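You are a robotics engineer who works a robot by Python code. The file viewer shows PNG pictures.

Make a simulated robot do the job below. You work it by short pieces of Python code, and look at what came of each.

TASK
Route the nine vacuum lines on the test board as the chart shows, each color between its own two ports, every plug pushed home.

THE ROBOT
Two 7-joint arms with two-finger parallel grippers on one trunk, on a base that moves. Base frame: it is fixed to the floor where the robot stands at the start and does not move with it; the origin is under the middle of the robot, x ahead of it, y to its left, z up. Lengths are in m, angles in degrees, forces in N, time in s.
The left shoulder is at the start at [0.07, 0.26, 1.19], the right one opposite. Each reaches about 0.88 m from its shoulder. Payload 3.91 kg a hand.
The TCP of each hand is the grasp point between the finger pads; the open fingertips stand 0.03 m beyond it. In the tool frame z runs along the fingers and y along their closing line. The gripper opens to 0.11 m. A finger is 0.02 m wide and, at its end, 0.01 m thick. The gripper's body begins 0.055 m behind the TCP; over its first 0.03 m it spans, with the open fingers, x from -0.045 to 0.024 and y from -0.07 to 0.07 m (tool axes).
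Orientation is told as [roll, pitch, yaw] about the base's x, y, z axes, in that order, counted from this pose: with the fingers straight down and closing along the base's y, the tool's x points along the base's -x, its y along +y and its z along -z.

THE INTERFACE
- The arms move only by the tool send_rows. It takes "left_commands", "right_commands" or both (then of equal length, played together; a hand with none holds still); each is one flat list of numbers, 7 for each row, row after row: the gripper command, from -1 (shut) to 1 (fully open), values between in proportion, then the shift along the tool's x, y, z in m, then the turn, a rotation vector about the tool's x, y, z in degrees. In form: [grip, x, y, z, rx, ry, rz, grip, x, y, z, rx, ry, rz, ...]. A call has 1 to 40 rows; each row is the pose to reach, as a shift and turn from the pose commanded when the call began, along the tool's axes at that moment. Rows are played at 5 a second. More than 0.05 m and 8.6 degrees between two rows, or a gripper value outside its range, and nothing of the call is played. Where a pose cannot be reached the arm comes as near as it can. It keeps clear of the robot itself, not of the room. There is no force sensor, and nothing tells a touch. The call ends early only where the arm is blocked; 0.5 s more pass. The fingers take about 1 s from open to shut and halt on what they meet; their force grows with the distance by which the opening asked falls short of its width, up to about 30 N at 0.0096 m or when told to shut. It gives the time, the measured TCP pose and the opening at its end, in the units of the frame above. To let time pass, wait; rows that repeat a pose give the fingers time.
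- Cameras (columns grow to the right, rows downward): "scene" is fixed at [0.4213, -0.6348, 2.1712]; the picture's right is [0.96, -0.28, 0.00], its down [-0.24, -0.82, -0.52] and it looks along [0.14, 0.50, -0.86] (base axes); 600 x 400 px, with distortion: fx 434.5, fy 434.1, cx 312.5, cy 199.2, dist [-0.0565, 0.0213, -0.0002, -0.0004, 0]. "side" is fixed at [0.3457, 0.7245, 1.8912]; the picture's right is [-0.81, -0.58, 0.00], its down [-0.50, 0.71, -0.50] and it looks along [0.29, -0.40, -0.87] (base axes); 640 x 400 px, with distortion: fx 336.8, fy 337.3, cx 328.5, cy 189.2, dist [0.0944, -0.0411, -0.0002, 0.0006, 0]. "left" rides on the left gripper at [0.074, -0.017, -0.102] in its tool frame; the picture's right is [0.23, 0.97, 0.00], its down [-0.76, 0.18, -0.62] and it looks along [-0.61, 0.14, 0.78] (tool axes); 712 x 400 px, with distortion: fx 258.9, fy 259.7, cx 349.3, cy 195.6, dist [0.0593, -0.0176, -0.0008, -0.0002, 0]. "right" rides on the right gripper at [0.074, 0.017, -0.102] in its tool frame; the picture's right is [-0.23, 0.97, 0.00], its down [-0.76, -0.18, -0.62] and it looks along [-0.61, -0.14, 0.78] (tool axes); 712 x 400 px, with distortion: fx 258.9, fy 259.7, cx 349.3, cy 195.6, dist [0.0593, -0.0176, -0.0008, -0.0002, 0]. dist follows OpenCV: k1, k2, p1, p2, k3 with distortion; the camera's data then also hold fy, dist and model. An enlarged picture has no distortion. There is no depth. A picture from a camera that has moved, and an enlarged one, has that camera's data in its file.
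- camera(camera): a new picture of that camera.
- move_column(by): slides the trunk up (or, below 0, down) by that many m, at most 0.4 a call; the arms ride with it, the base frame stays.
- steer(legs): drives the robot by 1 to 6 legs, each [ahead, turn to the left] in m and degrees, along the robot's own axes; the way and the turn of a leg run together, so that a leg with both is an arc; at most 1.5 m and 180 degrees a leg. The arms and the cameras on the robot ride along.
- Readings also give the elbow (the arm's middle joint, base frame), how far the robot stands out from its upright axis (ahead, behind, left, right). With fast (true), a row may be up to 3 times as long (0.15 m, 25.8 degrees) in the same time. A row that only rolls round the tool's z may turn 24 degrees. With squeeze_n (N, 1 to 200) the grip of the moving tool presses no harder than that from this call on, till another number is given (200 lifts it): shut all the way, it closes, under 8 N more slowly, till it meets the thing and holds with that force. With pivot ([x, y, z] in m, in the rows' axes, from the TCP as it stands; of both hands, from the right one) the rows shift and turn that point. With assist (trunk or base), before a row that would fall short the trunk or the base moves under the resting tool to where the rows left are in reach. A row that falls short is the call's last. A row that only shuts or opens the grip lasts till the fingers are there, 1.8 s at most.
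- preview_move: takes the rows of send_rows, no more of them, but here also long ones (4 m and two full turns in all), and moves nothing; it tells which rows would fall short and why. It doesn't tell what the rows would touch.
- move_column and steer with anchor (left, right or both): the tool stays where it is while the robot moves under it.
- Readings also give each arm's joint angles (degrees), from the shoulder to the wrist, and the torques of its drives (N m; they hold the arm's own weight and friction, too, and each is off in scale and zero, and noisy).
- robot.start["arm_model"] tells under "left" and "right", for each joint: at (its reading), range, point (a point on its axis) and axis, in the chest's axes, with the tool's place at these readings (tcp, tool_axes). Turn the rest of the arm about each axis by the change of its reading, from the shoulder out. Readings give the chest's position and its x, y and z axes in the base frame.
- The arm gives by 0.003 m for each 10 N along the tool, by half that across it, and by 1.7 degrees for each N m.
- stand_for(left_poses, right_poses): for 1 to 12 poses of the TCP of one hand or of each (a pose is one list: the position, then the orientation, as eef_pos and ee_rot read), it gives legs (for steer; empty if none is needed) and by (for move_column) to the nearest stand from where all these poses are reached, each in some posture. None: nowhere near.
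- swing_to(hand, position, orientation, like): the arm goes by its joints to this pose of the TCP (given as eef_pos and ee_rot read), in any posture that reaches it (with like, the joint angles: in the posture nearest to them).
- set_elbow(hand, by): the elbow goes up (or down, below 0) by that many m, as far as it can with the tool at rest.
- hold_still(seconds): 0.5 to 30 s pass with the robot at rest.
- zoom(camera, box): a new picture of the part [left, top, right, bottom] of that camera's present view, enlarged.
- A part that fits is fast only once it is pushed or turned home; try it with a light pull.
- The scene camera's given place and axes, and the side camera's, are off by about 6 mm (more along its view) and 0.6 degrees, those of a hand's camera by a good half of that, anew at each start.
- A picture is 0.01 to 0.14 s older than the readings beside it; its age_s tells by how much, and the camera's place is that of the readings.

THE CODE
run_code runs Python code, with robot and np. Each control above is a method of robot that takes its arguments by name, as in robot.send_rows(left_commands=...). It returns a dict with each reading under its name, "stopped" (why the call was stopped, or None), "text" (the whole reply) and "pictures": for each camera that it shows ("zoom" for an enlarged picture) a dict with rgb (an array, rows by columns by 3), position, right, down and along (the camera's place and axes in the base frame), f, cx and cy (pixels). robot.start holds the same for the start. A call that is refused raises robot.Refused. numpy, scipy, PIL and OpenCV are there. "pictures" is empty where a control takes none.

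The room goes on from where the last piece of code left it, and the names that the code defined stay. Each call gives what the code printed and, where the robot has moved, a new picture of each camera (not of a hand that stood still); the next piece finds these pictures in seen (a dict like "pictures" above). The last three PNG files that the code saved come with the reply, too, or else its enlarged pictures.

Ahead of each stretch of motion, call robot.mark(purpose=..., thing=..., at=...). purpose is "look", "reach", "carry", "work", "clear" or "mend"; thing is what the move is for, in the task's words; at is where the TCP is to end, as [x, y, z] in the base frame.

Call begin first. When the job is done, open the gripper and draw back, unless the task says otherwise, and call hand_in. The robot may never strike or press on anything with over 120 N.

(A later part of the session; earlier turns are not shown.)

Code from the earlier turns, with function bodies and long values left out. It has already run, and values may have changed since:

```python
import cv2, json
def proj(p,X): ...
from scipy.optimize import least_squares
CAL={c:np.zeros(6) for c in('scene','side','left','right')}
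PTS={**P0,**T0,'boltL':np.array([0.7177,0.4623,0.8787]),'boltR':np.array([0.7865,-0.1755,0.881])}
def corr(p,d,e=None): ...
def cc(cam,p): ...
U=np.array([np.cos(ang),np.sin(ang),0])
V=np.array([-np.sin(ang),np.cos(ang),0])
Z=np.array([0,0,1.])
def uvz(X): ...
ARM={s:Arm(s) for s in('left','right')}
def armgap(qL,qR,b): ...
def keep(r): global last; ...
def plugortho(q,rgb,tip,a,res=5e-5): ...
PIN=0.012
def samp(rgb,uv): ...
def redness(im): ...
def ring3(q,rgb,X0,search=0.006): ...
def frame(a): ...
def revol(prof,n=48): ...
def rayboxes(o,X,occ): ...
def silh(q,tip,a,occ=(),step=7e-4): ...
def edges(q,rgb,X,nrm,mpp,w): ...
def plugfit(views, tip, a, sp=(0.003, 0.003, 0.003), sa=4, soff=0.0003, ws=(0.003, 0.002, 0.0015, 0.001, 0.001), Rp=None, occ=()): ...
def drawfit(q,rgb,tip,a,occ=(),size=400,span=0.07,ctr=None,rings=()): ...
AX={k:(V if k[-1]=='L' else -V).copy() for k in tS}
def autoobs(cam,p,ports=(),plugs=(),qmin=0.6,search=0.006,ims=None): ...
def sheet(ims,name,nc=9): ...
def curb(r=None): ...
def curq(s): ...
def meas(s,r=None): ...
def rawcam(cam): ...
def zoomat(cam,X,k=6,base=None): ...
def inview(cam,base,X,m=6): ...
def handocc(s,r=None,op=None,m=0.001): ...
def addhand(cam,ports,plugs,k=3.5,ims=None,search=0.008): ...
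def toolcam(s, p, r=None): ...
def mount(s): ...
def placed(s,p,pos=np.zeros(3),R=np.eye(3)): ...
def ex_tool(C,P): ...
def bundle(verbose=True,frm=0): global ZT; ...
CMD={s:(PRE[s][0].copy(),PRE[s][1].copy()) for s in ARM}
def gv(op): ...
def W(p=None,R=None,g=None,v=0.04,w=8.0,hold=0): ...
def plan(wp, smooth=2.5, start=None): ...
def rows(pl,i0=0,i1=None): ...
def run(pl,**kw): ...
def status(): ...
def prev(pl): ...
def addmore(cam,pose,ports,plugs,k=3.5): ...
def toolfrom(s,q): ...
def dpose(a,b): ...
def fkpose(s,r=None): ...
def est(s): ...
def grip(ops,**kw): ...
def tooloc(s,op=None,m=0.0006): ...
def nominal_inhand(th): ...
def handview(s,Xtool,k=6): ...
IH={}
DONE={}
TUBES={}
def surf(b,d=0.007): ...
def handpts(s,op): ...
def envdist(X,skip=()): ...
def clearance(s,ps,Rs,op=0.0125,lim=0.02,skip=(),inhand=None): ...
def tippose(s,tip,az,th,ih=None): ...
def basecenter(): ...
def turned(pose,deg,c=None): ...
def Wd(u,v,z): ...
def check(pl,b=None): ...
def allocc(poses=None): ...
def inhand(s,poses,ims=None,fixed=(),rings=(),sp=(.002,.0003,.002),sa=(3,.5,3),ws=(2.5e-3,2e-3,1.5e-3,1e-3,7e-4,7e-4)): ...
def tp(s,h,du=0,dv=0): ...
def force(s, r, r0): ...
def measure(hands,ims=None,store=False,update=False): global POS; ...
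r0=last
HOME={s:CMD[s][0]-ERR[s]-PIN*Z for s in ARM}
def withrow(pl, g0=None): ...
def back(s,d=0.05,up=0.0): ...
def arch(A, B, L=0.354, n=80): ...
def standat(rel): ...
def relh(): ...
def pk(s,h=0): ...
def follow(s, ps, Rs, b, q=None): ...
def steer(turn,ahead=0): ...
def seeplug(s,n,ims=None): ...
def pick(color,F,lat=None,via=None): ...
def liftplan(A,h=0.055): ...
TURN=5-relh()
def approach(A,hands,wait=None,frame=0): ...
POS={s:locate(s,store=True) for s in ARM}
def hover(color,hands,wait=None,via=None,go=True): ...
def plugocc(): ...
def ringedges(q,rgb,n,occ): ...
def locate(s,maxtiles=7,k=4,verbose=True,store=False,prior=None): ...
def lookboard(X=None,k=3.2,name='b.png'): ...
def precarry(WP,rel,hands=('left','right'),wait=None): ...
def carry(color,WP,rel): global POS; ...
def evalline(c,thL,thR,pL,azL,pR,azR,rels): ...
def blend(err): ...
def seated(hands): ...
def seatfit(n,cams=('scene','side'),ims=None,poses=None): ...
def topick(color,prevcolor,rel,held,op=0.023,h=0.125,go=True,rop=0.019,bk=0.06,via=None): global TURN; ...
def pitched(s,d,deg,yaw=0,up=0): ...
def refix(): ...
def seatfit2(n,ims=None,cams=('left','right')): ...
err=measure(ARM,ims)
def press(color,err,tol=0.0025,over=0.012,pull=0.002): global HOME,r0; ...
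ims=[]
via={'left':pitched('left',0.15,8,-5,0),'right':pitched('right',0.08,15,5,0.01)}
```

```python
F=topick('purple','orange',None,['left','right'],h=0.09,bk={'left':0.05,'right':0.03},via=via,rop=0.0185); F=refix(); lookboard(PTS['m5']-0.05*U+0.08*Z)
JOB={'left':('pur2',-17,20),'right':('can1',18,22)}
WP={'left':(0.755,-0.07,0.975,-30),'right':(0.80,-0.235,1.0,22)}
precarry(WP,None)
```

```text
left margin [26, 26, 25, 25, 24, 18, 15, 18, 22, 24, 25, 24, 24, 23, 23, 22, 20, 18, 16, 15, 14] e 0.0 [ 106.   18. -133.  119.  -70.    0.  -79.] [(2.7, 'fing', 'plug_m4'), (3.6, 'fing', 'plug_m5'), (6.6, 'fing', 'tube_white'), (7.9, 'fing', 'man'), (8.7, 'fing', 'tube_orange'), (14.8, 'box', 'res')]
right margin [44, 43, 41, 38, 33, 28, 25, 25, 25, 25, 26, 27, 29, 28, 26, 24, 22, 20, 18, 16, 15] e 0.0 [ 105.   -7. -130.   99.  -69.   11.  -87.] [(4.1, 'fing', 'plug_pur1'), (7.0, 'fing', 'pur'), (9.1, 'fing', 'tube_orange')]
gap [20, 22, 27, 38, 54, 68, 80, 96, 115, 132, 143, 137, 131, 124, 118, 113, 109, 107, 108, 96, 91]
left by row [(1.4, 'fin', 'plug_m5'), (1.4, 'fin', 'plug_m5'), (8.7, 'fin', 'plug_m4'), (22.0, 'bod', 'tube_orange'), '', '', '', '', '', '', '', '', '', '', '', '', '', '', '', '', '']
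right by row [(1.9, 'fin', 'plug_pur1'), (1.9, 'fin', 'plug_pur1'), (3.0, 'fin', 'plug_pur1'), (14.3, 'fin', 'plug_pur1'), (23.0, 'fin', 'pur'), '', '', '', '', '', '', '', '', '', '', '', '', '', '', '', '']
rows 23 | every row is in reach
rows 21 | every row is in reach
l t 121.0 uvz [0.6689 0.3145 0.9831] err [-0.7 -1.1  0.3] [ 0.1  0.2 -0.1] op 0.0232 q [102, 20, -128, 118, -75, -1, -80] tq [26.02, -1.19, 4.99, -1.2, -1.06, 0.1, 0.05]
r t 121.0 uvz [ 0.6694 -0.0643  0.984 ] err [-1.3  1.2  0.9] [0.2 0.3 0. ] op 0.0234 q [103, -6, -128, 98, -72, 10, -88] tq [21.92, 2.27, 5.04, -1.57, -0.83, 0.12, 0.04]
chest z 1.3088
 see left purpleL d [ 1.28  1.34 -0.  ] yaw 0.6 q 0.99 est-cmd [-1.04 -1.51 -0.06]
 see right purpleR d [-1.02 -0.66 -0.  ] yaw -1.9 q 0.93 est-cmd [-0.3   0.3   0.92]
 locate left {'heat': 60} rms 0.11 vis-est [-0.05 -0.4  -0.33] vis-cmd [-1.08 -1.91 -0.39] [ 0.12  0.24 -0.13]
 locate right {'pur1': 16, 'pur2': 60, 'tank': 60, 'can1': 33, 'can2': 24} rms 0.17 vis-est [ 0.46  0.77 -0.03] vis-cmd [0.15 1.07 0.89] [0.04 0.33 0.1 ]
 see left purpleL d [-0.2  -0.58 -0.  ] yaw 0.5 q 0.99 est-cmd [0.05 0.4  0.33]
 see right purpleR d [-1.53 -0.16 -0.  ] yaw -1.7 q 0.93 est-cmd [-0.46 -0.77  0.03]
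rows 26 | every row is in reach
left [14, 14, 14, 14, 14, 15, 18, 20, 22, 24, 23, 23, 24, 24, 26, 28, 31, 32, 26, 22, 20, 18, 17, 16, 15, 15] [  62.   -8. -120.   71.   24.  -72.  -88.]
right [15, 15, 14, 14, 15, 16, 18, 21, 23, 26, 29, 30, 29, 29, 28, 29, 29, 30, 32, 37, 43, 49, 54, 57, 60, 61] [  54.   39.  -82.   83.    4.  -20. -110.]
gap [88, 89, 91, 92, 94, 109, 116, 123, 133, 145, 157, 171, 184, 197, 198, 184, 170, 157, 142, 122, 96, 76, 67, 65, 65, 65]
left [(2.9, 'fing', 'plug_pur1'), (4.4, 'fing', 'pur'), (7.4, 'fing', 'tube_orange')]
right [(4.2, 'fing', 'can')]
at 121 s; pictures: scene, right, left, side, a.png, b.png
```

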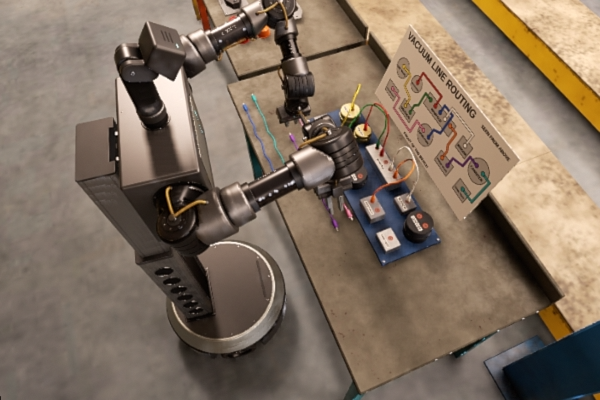

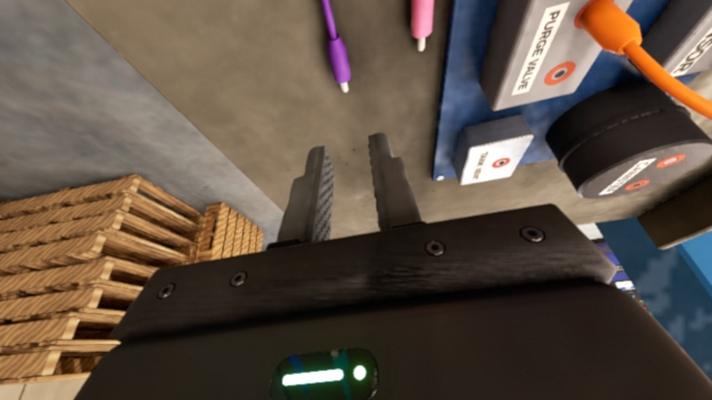

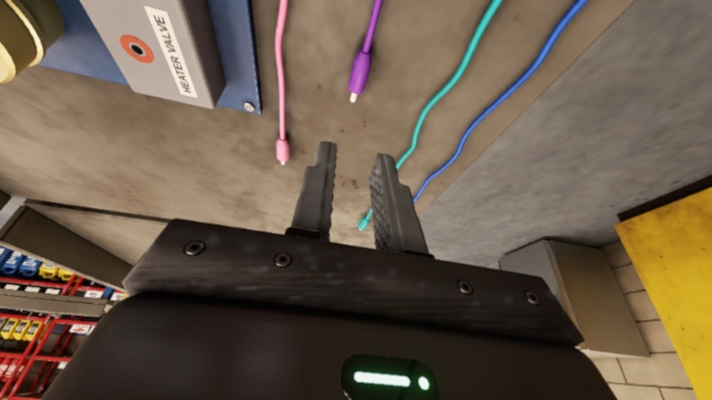

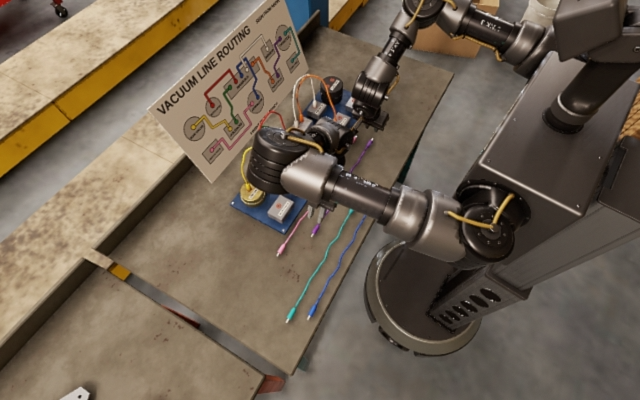

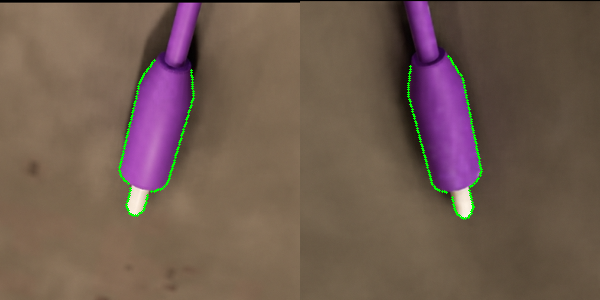

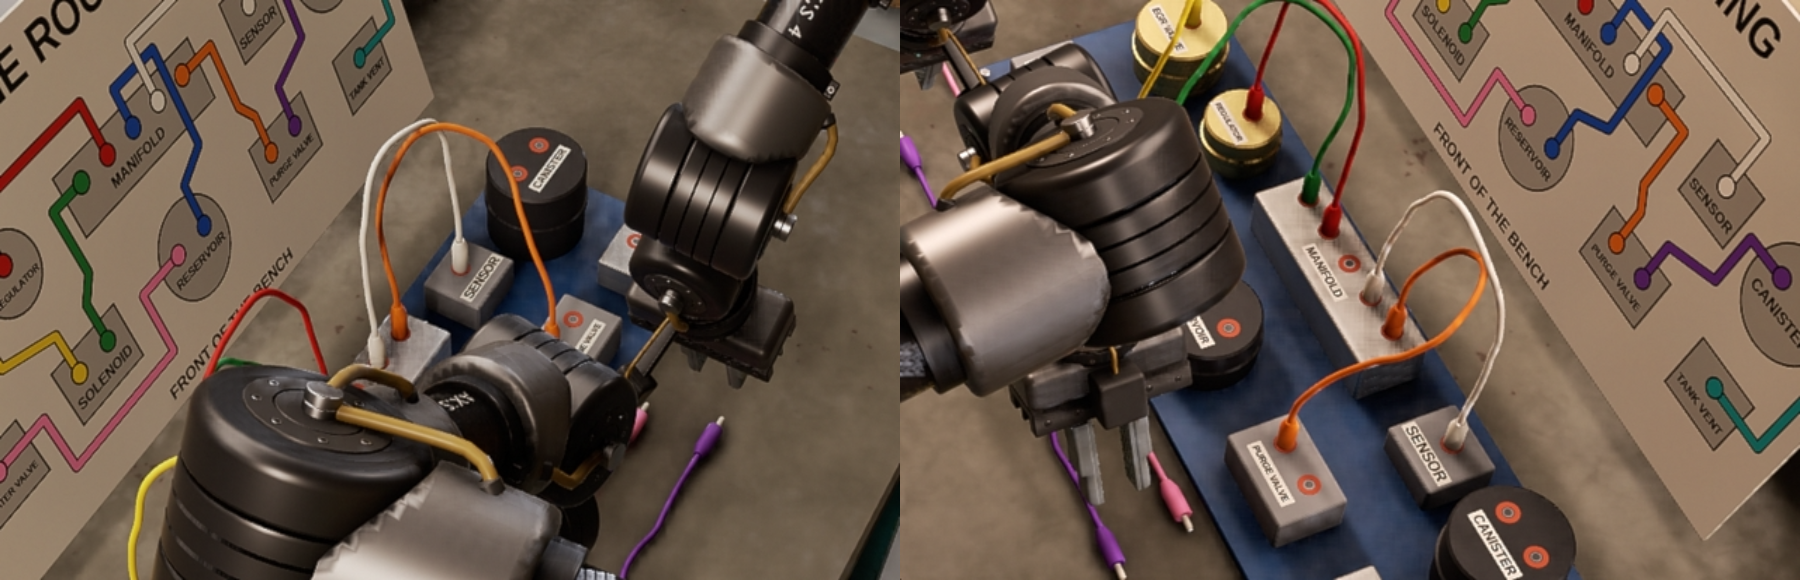

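```python
AX['purpleR']=F['right']['a']
pick('purple',F); carry('purple',WP,None)
hover('purple',['left','right'],go=False);
```

```text
left [(1.3, 'fing', 'table')]
right [(1.7, 'fing', 'table')]
rows 7 | every row is in reach
l t 123.5 uvz [0.6699 0.3175 0.8916] err [ 0.4  2.4 -1.2] [-0.1 -0.2  0.3] op 0.0121 q [91, 18, -132, 108, -70, -10, -84] tq [25.78, -0.86, 4.33, -0.24, -0.99, 0.03, -0.04]
r t 123.5 uvz [ 0.6703 -0.0666  0.8916] err [-0.  -0.9 -1.5] [-0.1 -0.1  0.2] op 0.0122 q [92, -9, -134, 88, -68, 3, -90] tq [21.75, 0.99, 4.94, -1.38, -0.84, 0.2, 0.04]
chest z 1.3101
left margin [14, 14, 15, 16, 18, 20, 22, 24, 24, 24, 24, 25, 26, 28, 30, 33, 28, 22, 20] e 0.0 [  81.   -0. -127.  103.   17.  -79.  -76.] [(4.9, 'plug', 'table'), (6.5, 'fing', 'table')]
right margin [14, 14, 15, 16, 19, 21, 23, 26, 28, 31, 30, 29, 29, 29, 29, 30, 31, 32, 32] e 0.0 [  62.   62.  -91.  112.    4.  -23. -105.] [(5.3, 'plug', 'table'), (6.9, 'fing', 'table')]
gap [92, 89, 89, 103, 110, 118, 128, 139, 152, 165, 178, 191, 199, 186, 173, 161, 150, 143, 141]
span [333, 331, 326, 316, 301, 284, 269, 255, 242, 230, 219, 210, 201, 194, 187, 181, 176, 173, 172]
rows 19 | every row is in reach
l t 127.9 uvz [ 0.7342 -0.0557  1.0136] err [2.  1.1 2.4] [ 0.1 -0.3 -0. ] op 0.0121 q [87, -4, -125, 104, -18, -79, -42] tq [25.63, -0.63, 6.58, -0.08, 1.14, -0.47, 0.0]
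r t 127.9 uvz [ 0.7744 -0.2467  1.0359] err [-1.2 -1.8 -1.1] [-0.1  0.2 -0.2] op 0.0121 q [78, 61, -113, 112, 13, -24, -100] tq [16.44, 2.52, 7.9, 1.88, 1.79, 0.3, 0.03]
chest z 1.3042
 locate left {'pur1': 26, 'res2': 51, 'res1': 60, 'tank': 60, 'm5': 30, 'm4': 28, 'sen': 17, 'can1': 24, 'm3': 59, 'm2': 25, 'can2': 34} rms 0.12 vis-est [-0.13  0.38  0.62] vis-cmd [1.79 1.66 2.74] [ 0.03 -0.28 -0.09]
 locate right {'tank': 24, 'can2': 44, 'can1': 37, 'pur2': 60, 'pur1': 26, 'sen': 30, 'm5': 26, 'res2': 33, 'res1': 31, 'm4': 26, 'm3': 29, 'm2': 26, 'm1': 20, 'heat': 60} rms 0.17 vis-est [ 0.19 -0.27  0.51] vis-cmd [-0.92 -1.75 -0.57] [-0.17  0.12 -0.14]
 inhand left tip [-25.53  -0.09  36.93] d [-0.47 -0.09 -0.19] th 19.6 ay -0.2 n [26, 123] q [0.85 0.89] off [[-0.0, -0.01], [-0.01, 0.05]] sd [0.11 0.21 0.17]
 inhand right tip [-2.440e+01 -2.000e-02  3.764e+01] d [ 0.08 -0.02 -0.57] th 21.6 ay 0.1 n [32, 117] q [0.97 0.88] off [[-0.0, 0.0], [0.0, -0.03]] sd [0.13 0.17 0.15]
left margin [26, 24, 22, 20, 18, 17, 17, 17] e 0.0 [  59.   -6. -112.   74.   40.  -72. -111.] [(5.0, 'plug', 'pur'), (10.0, 'fing', 'plug_pur1'), (12.9, 'fing', 'tube_orange')]
right margin [33, 36, 41, 47, 52, 55, 56, 57] e 0.0 [  56.   41.  -80.   87.    1.  -22. -108.] [(4.9, 'plug', 'can')]
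gap [139, 126, 102, 81, 69, 64, 64, 64]
span [170, 161, 150, 142, 139, 139, 139, 139]
rows 8 | every row is in reach
at 128 s; pictures: scene, right, left, side, a.png
```

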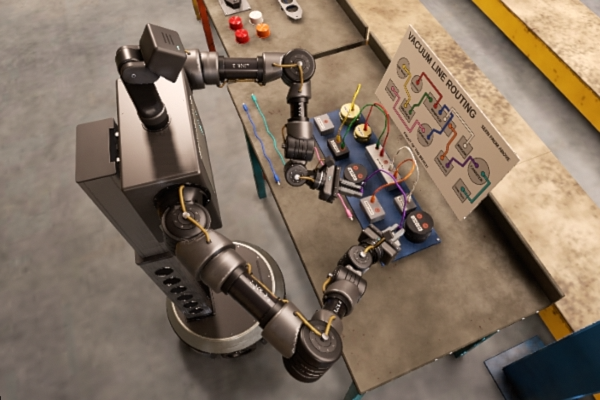

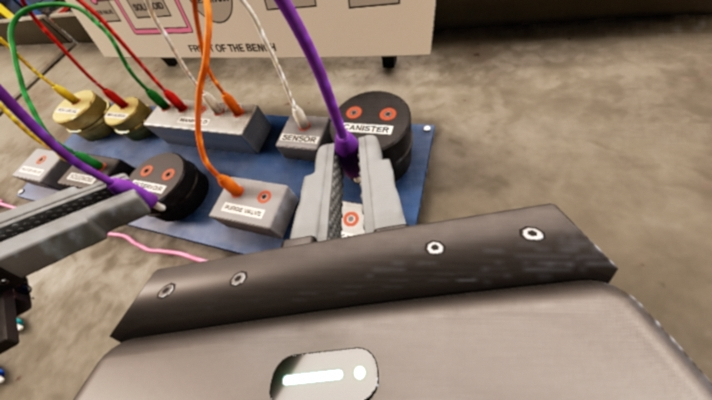

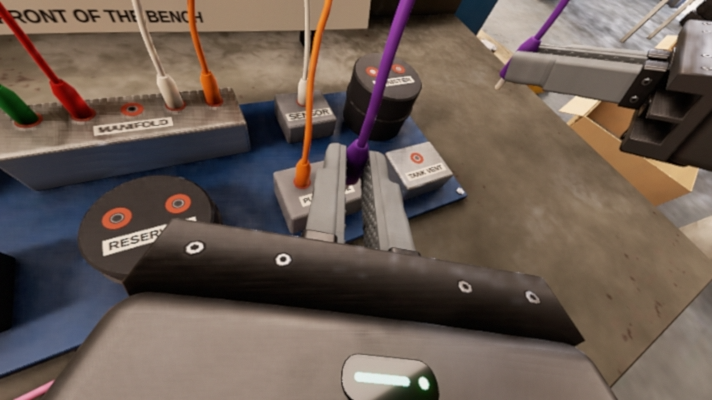

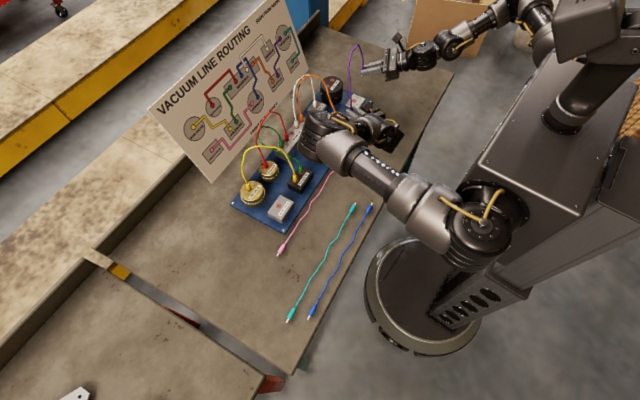

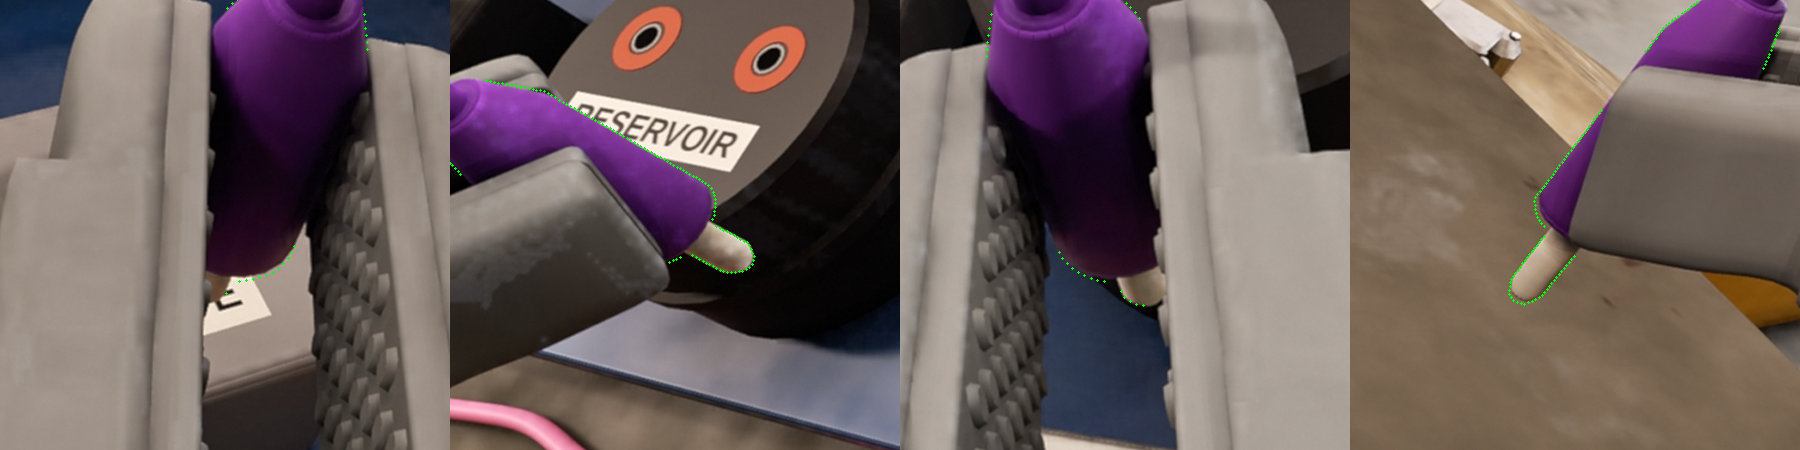

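```python
ims=[]
for n in['m5','pur1']: seatfit2(n,ims)
sheet(ims,'b.png',4)
hover('purple',['left','right'])
ims=[];err=measure(ARM,ims)
press('purple',blend(err))
measure(ARM,ims);sheet(ims,'a.png',4);seated(ARM)
```

```text
m5 orange tip [-1.000e-02 -1.000e-02 -1.327e+01] tilt [-0.6  0. ] [122, 121] [0.93 0.87] sd 0.13
pur1 orange tip [ 1.000e-02 -0.000e+00 -1.217e+01] tilt [-0.5  0.2] [84, 103] [0.96 0.85] sd 0.17
left margin [26, 24, 22, 20, 18, 17, 17, 17] e 0.0 [  59.   -6. -112.   74.   40.  -72. -111.] [(5.0, 'plug', 'pur'), (10.0, 'fing', 'plug_pur1'), (12.9, 'fing', 'tube_orange')]
right margin [33, 36, 41, 47, 52, 55, 56, 57] e 0.0 [  56.   41.  -80.   87.    1.  -22. -108.] [(4.9, 'plug', 'can')]
gap [139, 126, 102, 81, 69, 64, 64, 64]
span [170, 161, 150, 142, 139, 139, 139, 139]
rows 8 | every row is in reach
l t 130.0 uvz [ 0.7851 -0.0937  0.9454] err [-2.3 -1.  -2.4] [-0.  -0.1  0. ] op 0.0121 q [74, -12, -122, 77, -18, -76, -43] tq [25.82, -2.69, 6.54, -0.27, 1.14, -0.5, -0.09]
r t 130.0 uvz [ 0.8909 -0.1939  0.9832] err [-0.1  2.2  0.9] [ 0.3 -0.   0.2] op 0.0121 q [72, 40, -110, 86, 14, -23, -94] tq [21.46, 2.17, 8.05, 0.66, 1.87, 0.35, 0.06]
chest z 1.3072
 locate left {'pur1': 26, 'tank': 60, 'res2': 60, 'sen': 26, 'can1': 27, 'can2': 33, 'm5': 26, 'm4': 26, 'm3': 60} rms 0.18 vis-est [-0.03  0.56  1.1 ] vis-cmd [-1.73 -0.03 -0.88] [-0.03  0.02  0.02]
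 locate right {'can1': 16, 'can2': 60, 'sen': 26, 'm5': 26, 'm4': 17, 'm3': 36, 'm2': 26, 'res2': 13, 'res1': 22, 'm1': 15, 'reg': 26} rms 0.18 vis-est [-0.1   0.13  0.31] vis-cmd [-0.19  1.5   0.98] [ 0.18 -0.11  0.15]
 inhand left tip [-25.23  -0.04  37.48] d [0.3  0.05 0.55] th 20.5 ay -0.1 n [26, 0] q [1. 0.] off [[0.0, -0.0], [0.0, 0.0]] sd [0.79 0.34 1.26]
left tip-port mm [-1.17 -0.27  4.21] tilt [ 0.87 -0.37]
 inhand right tip [-23.77  -0.05  37.39] d [ 0.63 -0.04 -0.25] th 22.5 ay 0.1 n [33, 82] q [0.85 0.56] off [[-0.0, 0.0], [-0.0, -0.02]] sd [0.23 0.14 0.19]
right tip-port mm [-0.15  1.71  6.73] tilt [0.94 0.53]
l t 132.0 uvz [ 0.7867 -0.0926  0.9281] err [-2.2  0.   8.5] [-0.4 -1.6  0.3] op 0.0121 q [73, -14, -127, 72, -14, -74, -42] tq [7.56, -1.43, 0.02, 1.71, -1.61, 2.29, 0.07]
r t 132.0 uvz [ 0.8901 -0.1958  0.9631] err [-1.   2.1 11.1] [ 0.6 -1.4 -0.1] op 0.0121 q [69, 38, -110, 82, 18, -21, -95] tq [11.26, 1.77, 1.16, 1.7, -1.73, 0.58, 0.05]
chest z 1.308
push force [array([ -7.6,   8.6, -21.4]), array([ -5.4,   0.8, -11.9])]
l t 132.9 uvz [ 0.7883 -0.0936  0.9302] err [-0.6 -1.  -3.4] [0.2 0.4 0.2] op 0.0121 q [73, -13, -124, 74, -17, -74, -42] tq [28.56, -2.93, 6.92, -2.19, 1.74, -0.88, -0.07]
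r t 132.9 uvz [ 0.8907 -0.1953  0.9638] err [-0.5  2.5 -2.2] [0.  0.3 0.1] op 0.0121 q [70, 39, -110, 84, 15, -22, -94] tq [24.67, 3.46, 10.03, 0.99, 2.84, 0.23, 0.03]
chest z 1.3078
pull force [array([ 5.3, -3.4,  1.7]), array([-2.5, -1.6,  5.1])]
 locate left {'pur1': 26, 'tank': 60, 'res2': 60, 'sen': 26, 'm5': 26, 'm4': 26, 'm3': 60} rms 0.2 vis-est [-0.51  0.46  0.41] vis-cmd [-1.23 -0.25 -3.14] [0.12 0.35 0.03]
 locate right {'can2': 60, 'sen': 26, 'm5': 26, 'm4': 17, 'm3': 35, 'm2': 26, 'res2': 32, 'res1': 27, 'm1': 15, 'reg': 24} rms 0.22 vis-est [ 0.35 -0.02  0.44] vis-cmd [ 0.02  1.61 -1.32] [0.09 0.2  0.22]
 inhand left tip [-25.42  -0.08  37.56] d [0.11 0.01 0.62] th 20.5 ay -0.1 n [25, 0] q [0.96 0.  ] off [[0.0, -0.0], [0.0, 0.0]] sd [0.79 0.34 1.29]
left tip-port mm [  0.6   -0.2  -12.58] tilt [ 0.52 -0.28]
 inhand right tip [-24.82   0.06  38.24] d [-0.42  0.08  0.6 ] th 22.1 ay 0.2 n [29, 82] q [0.76 0.16] off [[-0.0, -0.01], [0.02, 0.03]] sd [0.31 0.2  0.21]
right tip-port mm [  0.41   0.12 -13.39] tilt [0.24 0.21]
left depth by first fit [ 1.000e-02 -1.000e-02 -1.247e+01]
right depth by first fit [ 1.000e-02  6.000e-02 -1.278e+01]
at 133 s; pictures: scene, right, left, side, b.png, a.png
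```

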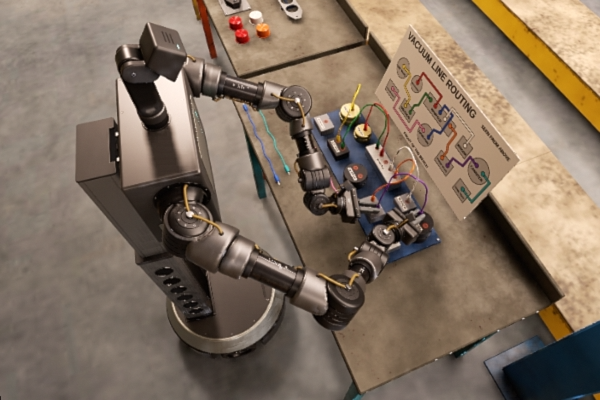

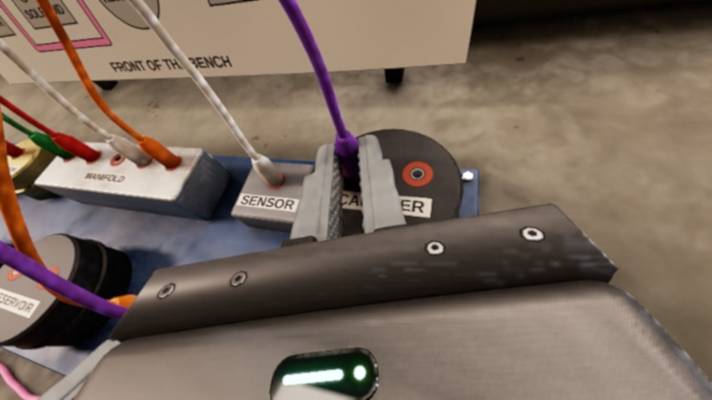

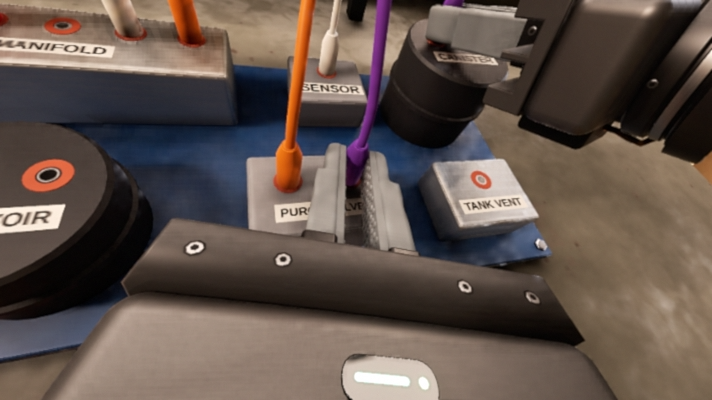

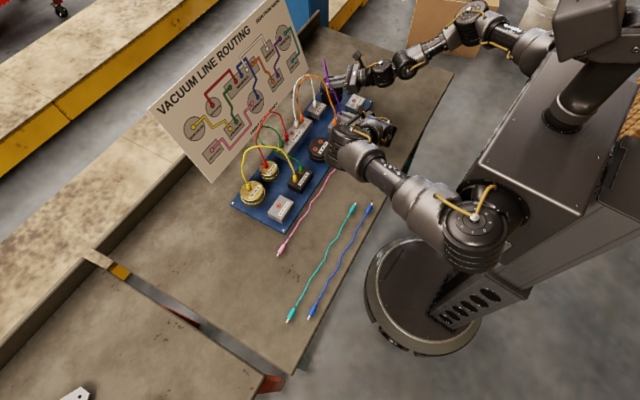

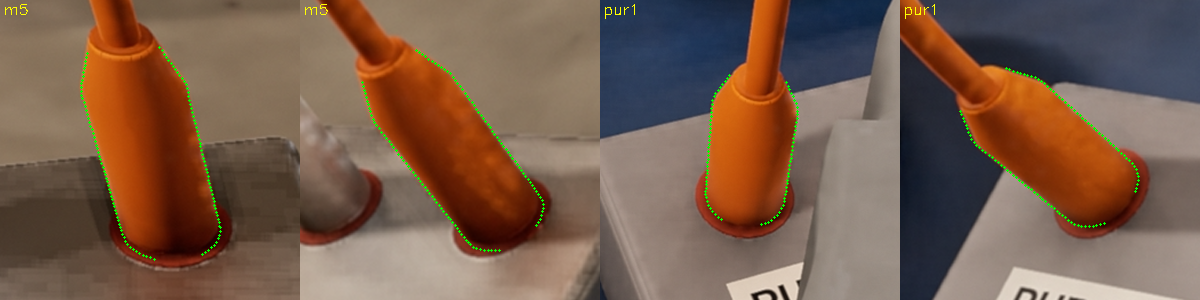

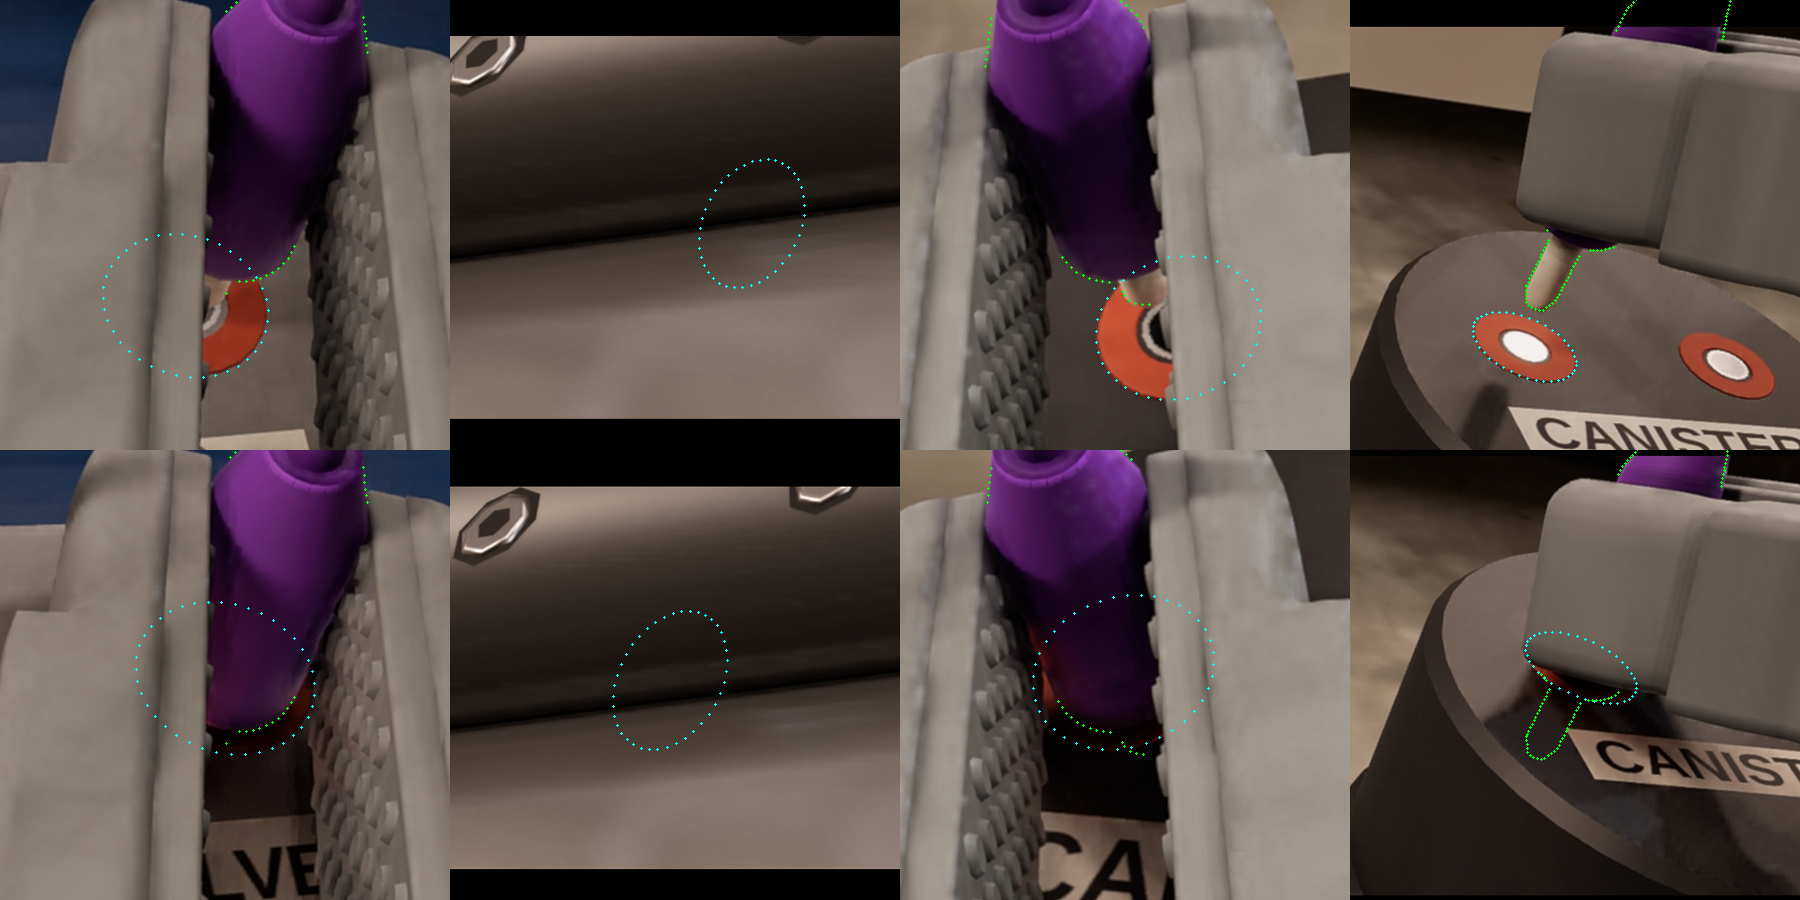

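```python
DONE.update(pur2='purple',can1='purple'); TUBES['purple']=arch(PTS['can1'],PTS['pur2'],0.364)
def pulled(pose,rmax):
    c=basecenter(); d=(pose[0]-c)*[1,1,0]; r=np.linalg.norm(d); return (pose[0]-d*max(0,1-rmax/r),pose[1])
def byrow(pl,op=0.0125,lim=0.035):
    for s in pl: print(s,'by row',[(round(c[0][0]),c[0][1][:3],c[0][2]) if c else '' for c in [clearance(s,p,R,op=op,lim=lim,inhand=IH.get(s)) for p,R in zip(*pl[s][:2])]])
def topick2(color,prevcolor,rel,held,op=0.023,h=0.11,go=True,rop=0.0185,bk=0.06,via=None,rmax=0.5):
    global TURN
    TURN=rel-relh()
    A={s:turned(pulled(pk(s,h),rmax),-TURN) for s in ARM}
    bk=bk if isinstance(bk,dict) else {s:bk for s in ARM}
    wp={s:[W(back(s,bk[s]),g=rop,v=0.025) if s in held else W()]+([W(*via[s])] if via else [])+[W(*A[s])] for s in ARM}
    ih=dict(IH); IH.clear()
    pl=withrow(plan(wp))
    for s in ARM: pl[s][2][-6:]=gv(op)
    check(pl); byrow(pl,rop)
    r=prev(plan({s:wp[s]+[W(*turned(pk(s,0.09),-TURN)),W(*turned(pk(s,0),-TURN))] for s in ARM})); r2=prev(pl)
    for s in ARM: ps=[turned(A[s],a) for a in np.linspace(0,TURN,14)]; print(' sweep',clearance(s,[p for p,_ in ps],[R for _,R in ps],op=op,lim=0.06)[:4])
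    if not go or 'every row' not in r['text'] or 'every row' not in r2['text']: IH.update(ih); print('NOT RUN'); return None
    robot.mark(purpose='clear',thing=prevcolor+' vacuum line',at=A['left'][0].round(3).tolist())
    run(pl)
    robot.mark(purpose='reach',thing=color+' vacuum line',at=pk('left')[0].round(3).tolist()); steer(TURN)
    pl=plan({s:[W(*pk(s,0.08))] for s in ARM}); r=prev(pl); assert 'every row' in r['text']; run(pl)
    return refix()
PK={'left':('tealL',20),'right':('tealR',21)}
via={'left':pitched('left',0.09,15,-8,0.01),'right':pitched('right',0.13,15,5,0.0)}
topick2('teal','purple',30,['left','right'],go=False,bk={'left':0.035,'right':0.05},via=via)
```

```text
left margin [13, 12, 12, 13, 16, 19, 18, 18, 20, 23, 25, 27, 28, 27, 27, 26, 25, 23, 22, 20, 18, 17, 17] e 0.0 [ 109.    5. -130.  116.  -67.   -4. -106.] [(2.6, 'fing', 'plug_pur1'), (4.2, 'fing', 'plug_pur2'), (6.8, 'fing', 'tube_orange'), (8.1, 'fing', 'pur'), (8.8, 'fing', 'tube_purple')]
right margin [59, 58, 55, 49, 42, 36, 32, 30, 28, 27, 26, 25, 25, 24, 25, 25, 24, 23, 22, 22, 21, 20, 19] e 0.0 [ 107.   -4. -126.  110.  -64.   20.  -43.] [(3.0, 'fing', 'plug_can1'), (5.1, 'fing', 'can'), (9.2, 'fing', 'tube_purple')]
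gap [65, 67, 74, 87, 103, 115, 125, 130, 134, 134, 129, 123, 117, 106, 93, 82, 72, 63, 55, 49, 36, 21, 15]
left by row [(2, 'fin', 'plug_pur2'), (2, 'fin', 'plug_pur2'), (4, 'fin', 'plug_pur2'), (15, 'fin', 'plug_pur1'), (29, 'fin', 'pur'), '', '', '', '', '', '', '', '', '', '', '', '', '', '', '', '', '', '']
right by row [(1, 'fin', 'plug_can1'), (1, 'fin', 'plug_can1'), (9, 'fin', 'plug_can1'), (21, 'fin', 'can'), (34, 'fin', 'can'), '', '', '', '', '', '', '', '', '', '', '', '', '', '', '', '', '', '']
rows 27 | every row is in reach
rows 23 | every row is in reach
 sweep []
 sweep []
NOT RUN
at 133 s; pictures: scene, side
```

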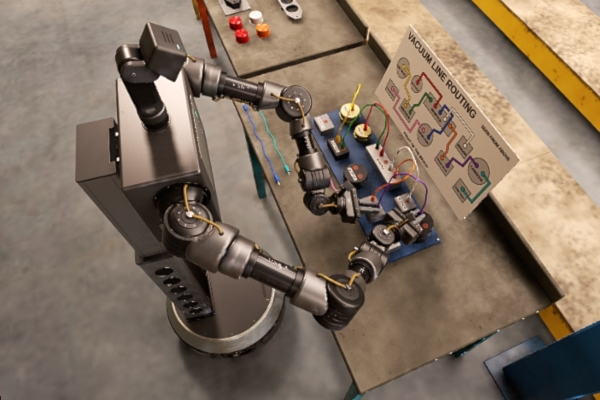

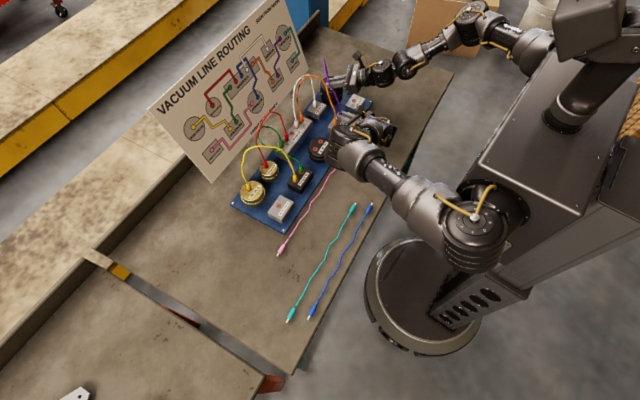

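```python
F=topick2('teal','purple',30,['left','right'],go=True,bk={'left':0.035,'right':0.05},via=via,rmax=0.535)
lookboard(PTS['m5']-0.05*U+0.08*Z)
```

```text
left margin [13, 12, 12, 13, 16, 19, 19, 19, 22, 24, 27, 29, 29, 28, 27, 26, 25, 24, 22, 20, 18, 17, 16] e 0.0 [ 108.    8. -131.  109.  -67.   -3. -114.] [(2.6, 'fing', 'plug_pur1'), (4.2, 'fing', 'plug_pur2'), (6.8, 'fing', 'tube_orange'), (8.1, 'fing', 'pur'), (8.8, 'fing', 'tube_purple')]
right margin [59, 58, 55, 49, 42, 36, 32, 30, 28, 27, 26, 25, 25, 24, 25, 25, 24, 23, 22, 22, 21, 20, 19] e 0.0 [ 107.   -4. -126.  110.  -64.   20.  -43.] [(3.0, 'fing', 'plug_can1'), (5.1, 'fing', 'can'), (9.2, 'fing', 'tube_purple')]
gap [65, 67, 74, 87, 103, 115, 125, 130, 134, 137, 133, 128, 120, 107, 95, 84, 74, 65, 58, 53, 49, 40, 35]
left by row [(2, 'fin', 'plug_pur2'), (2, 'fin', 'plug_pur2'), (4, 'fin', 'plug_pur2'), (15, 'fin', 'plug_pur1'), (29, 'fin', 'pur'), '', '', '', '', '', '', '', '', '', '', '', '', '', '', '', '', '', '']
right by row [(1, 'fin', 'plug_can1'), (1, 'fin', 'plug_can1'), (9, 'fin', 'plug_can1'), (21, 'fin', 'can'), (34, 'fin', 'can'), '', '', '', '', '', '', '', '', '', '', '', '', '', '', '', '', '', '']
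rows 26 | every row is in reach
rows 23 | every row is in reach
 sweep [(51.6, 'fing', 'tube_yellow'), (55.5, 'body', 'tube_yellow'), (56.6, 'body', 'tube_green')]
 sweep []
l t 138.9 uvz [0.7308 0.2273 1.001 ] err [-1.3  1.3 -1.8] [-0.1  0.3  0.3] op 0.023 q [105, 10, -126, 109, -72, -4, -115] tq [26.84, -0.45, 5.09, -2.37, -1.02, -0.05, 0.03]
r t 138.9 uvz [ 0.5877 -0.0453  1.002 ] err [ 0.1  1.1 -0.7] [ 0.2 -0.3  0.2] op 0.0232 q [104, -2, -121, 110, -70, 19, -44] tq [19.81, 2.47, 6.0, -0.8, -0.51, 0.36, 0.0]
chest z 1.3061
base [0.1964, 0.1237, 36.5] turned 36.88 rel heading 30.0
rows 5 | every row is in reach
l t 142.9 uvz [0.5973 0.5677 0.9691] err [-1.8 -1.7 -3.7] [-0.3  0.2  0.2] op 0.023 q [101, 10, -130, 91, -67, -3, -131] tq [29.33, -0.42, 4.62, -2.88, -0.72, -0.19, 0.05]
r t 142.9 uvz [0.6    0.2084 0.9734] err [-0.4  0.3  0.7] [ 0.3 -0.1  0. ] op 0.0232 q [101, -3, -124, 108, -69, 16, -45] tq [20.67, 1.91, 5.66, -0.56, -0.53, 0.37, 0.03]
chest z 1.3076
 locate left {} rms None vis-est [-0. -0. -0.] vis-cmd [-1.1  -1.62 -3.34] [-0.3   0.19  0.26]
 locate right {'sol2': 16, 'res1': 26, 'res2': 21, 'm5': 20, 'sen': 23} rms 0.23 vis-est [ 0.62 -0.67 -0.64] vis-cmd [ 0.44 -0.72  0.01] [ 0.24 -0.06  0.06]
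 see left tealL d [-0.25  0.84 -0.  ] yaw 0.5 q 0.99 est-cmd [0. 0. 0.]
 see right tealR d [-0.24 -0.21 -0.  ] yaw 0.2 q 0.99 est-cmd [-0.62  0.67  0.64]
at 143 s; pictures: scene, right, left, side, a.png, b.png
```

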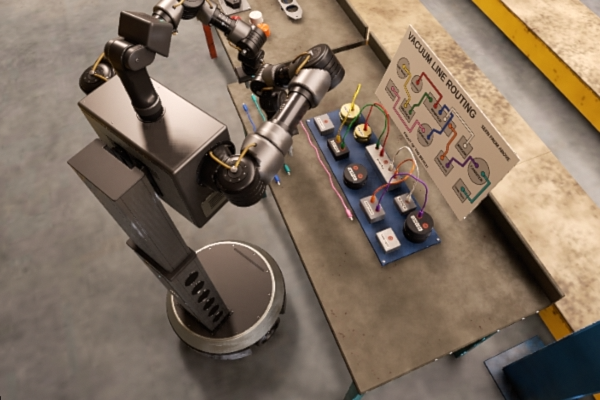

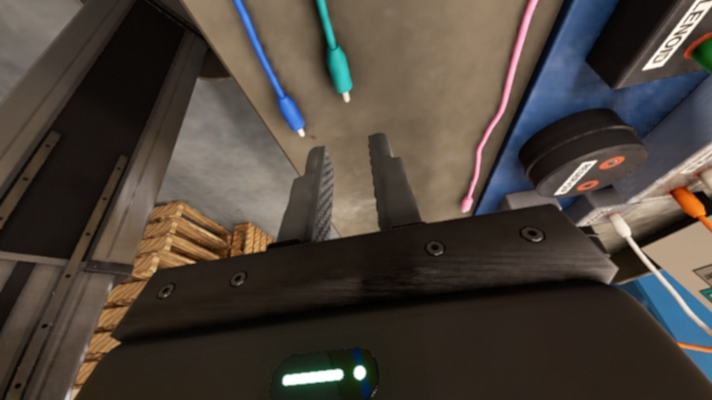

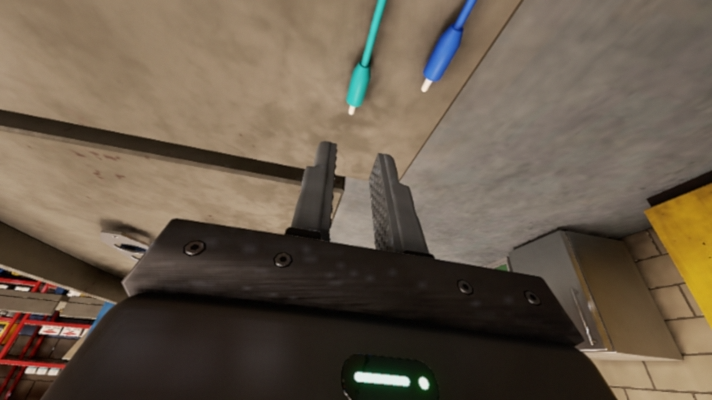

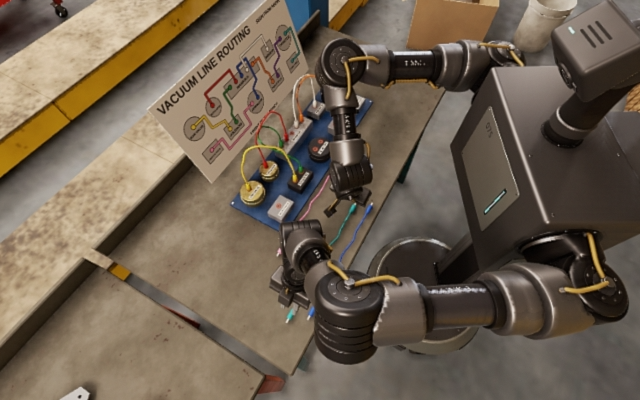

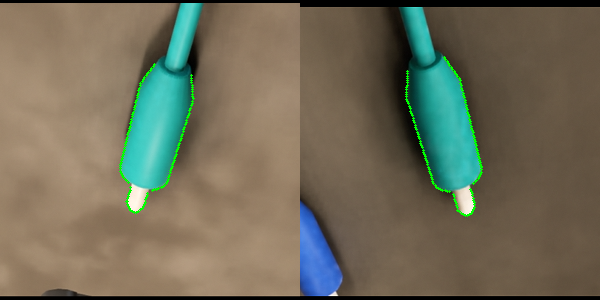

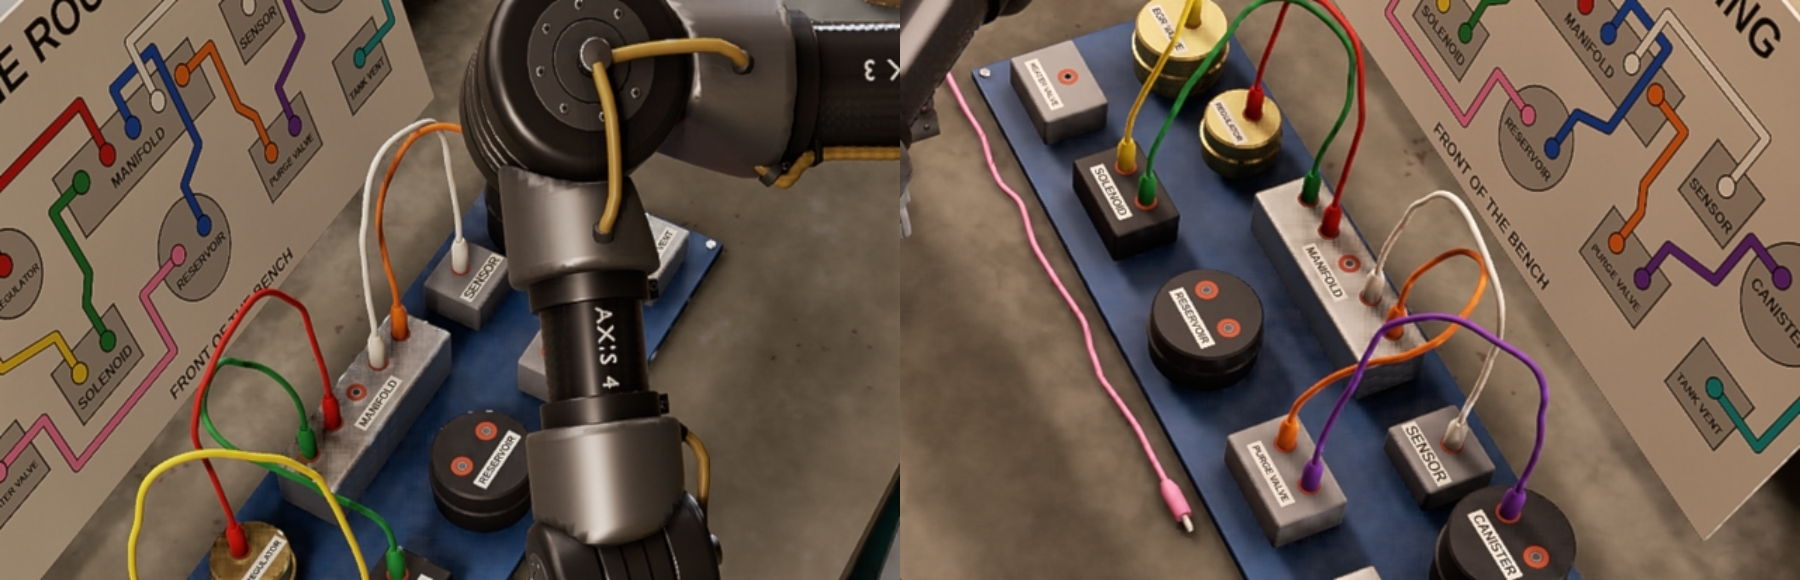

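```python
def plugpose(s,names):
    pe,Re=CMD[s]; base=placed(s,rawcam(s),pe,Re); ob=[]
    for n in names:
        z=placed(s,zoomat(s,PTS[n]-0.02*AX[n],4,base),pe,Re); q=cc(s,z)
        f=plugfit([(q,z['rgb'])],PTS[n],AX[n],sp=(.004,.004,1e-5),sa=(3,3,.01),soff=1e-6,ws=(5e-3,4e-3,3e-3,2e-3,1.5e-3,1e-3,1e-3))
        ob.append((z,n,proj(q,f['tip']-0.025*f['a']))); print(n,round(f['q'][0],2),(uvz(f['tip']-PTS[n])*1e3).round(2))
    sp=np.r_[[.0009]*3,[np.radians(.08)]*3]
    x=least_squares(lambda e:np.concatenate([e/sp]+[(proj(corr(z,CAL[s],e),PTS[n]-0.025*AX[n])-uv)/1.2 for z,n,uv in ob]),np.zeros(6),x_scale=1e-3).x
    pv=toolfrom(s,corr(base,x)); print(dpose(pv,CMD[s])); return pv
pv=plugpose('left',['tealL','blueL'])
JOB={'left':('tank',-30,20),'right':('can2',38,21)}
def precarry2(WP,rel,VIA,hands=('left','right'),wait=None):
    turn=rel-relh(); ih=dict(IH)
    for s in ARM: IH[s]=nominal_inhand(PK[s][1])
    tw=lambda s,w: tippose(s,Wd(*w[:3]),w[3],PK[s][1])
    A={s:turned(tw(s,WP[s]),-turn) for s in ARM}; wt={s:tw(s,wait[s]) for s in wait} if wait else None
    ap=approach(A,hands,wt,frame=-turn)
    pl=plan({s:[W(*pk(s,0)),W(*pk(s,0.055),v=0.025),W(*A[s]),W(*turned(tw(s,VIA[s]),-turn))]+ap[s]+([W(*turned(tp(s,-0.023),-turn))] if s in hands else [W()]) for s in ARM}); r=prev(pl); Q={}
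    for s in ARM: Q[s],E=follow(s,*pl[s][:2],curb()); print(s,ARM[s].margin(Q[s]).min(1).round(0).astype(int).tolist(),np.degrees(Q[s][-1]).round(0))
    print('gap',[int(1e3*armgap(a,b,curb())) for a,b in zip(Q['left'],Q['right'])])
    for s in hands: print(s,clearance(s,*tp(s,-0.0126),op=0.0185,lim=0.03))
    for s in ARM: ps=[turned(A[s],a) for a in np.linspace(0,turn,14)]; print(' sweep',clearance(s,[p for p,_ in ps],[R for _,R in ps],lim=0.07,inhand=IH[s])[:4])
    ap=approach(A,hands,wt); byrow(plan({s:[W(*tw(s,VIA[s]))]+ap[s] for s in ARM},start={s:tw(s,WP[s]) for s in ARM}))
    IH.clear();IH.update(ih); return 'every row' in r['text']
WP={'left':(0.735,-0.03,0.985,-52),'right':(0.65,-0.23,0.985,15)}
VIA={'left':(0.75,-0.16,0.975,-38),'right':(0.78,-0.32,1.0,32)}
precarry2(WP,-22,VIA)
```

```text
tealL 0.99 [-0.25  0.85 -0.  ]
blueL 0.88 [-0.18  0.72 -0.  ]
(array([-0.06, -0.58, -0.24]), array([-0.02,  0.  , -0.  ]))
rows 33 | every row is in reach
left [17, 17, 17, 17, 17, 19, 21, 23, 26, 29, 31, 34, 32, 29, 26, 24, 22, 20, 19, 19, 20, 23, 28, 23, 28, 32, 30, 28, 27, 25, 24, 24, 23] [  54.    0. -105.   69.   37.  -60. -112.]
right [19, 18, 18, 18, 18, 20, 21, 22, 24, 23, 21, 18, 17, 15, 14, 14, 14, 14, 15, 16, 20, 26, 34, 44, 54, 60, 59, 52, 46, 42, 39, 37, 36] [  67.   13.  -95.   39.   -4.   30. -110.]
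gap [72, 71, 70, 70, 74, 90, 101, 111, 123, 137, 152, 168, 185, 203, 221, 219, 212, 205, 199, 193, 183, 169, 155, 144, 130, 111, 90, 73, 55, 48, 47, 47, 47]
left [(4.3, 'fing', 'tank'), (22.6, 'body', 'pur')]
right [(4.3, 'fing', 'can'), (14.6, 'fing', 'plug_can1'), (21.0, 'fing', 'tube_purple')]
 sweep [(56.0, 'fing', 'tube_green'), (61.3, 'plug', 'tube_green'), (62.9, 'fing', 'tube_yellow'), (67.4, 'plug', 'tube_yellow')]
 sweep [(45.3, 'fing', 'tube_green'), (50.6, 'plug', 'tube_green'), (52.4, 'fing', 'tube_yellow'), (57.1, 'plug', 'tube_yellow')]
left by row ['', '', '', '', '', '', '', '', '', (28, 'plu', 'tank'), (16, 'plu', 'tank'), (8, 'plu', 'tank'), (5, 'plu', 'tank')]
right by row ['', '', '', '', '', '', '', '', '', (27, 'plu', 'can'), (16, 'plu', 'can'), (8, 'plu', 'can'), (5, 'plu', 'can')]
at 143 s; pictures: scene, side, 1067_zoom.png, 1068_zoom.png
```

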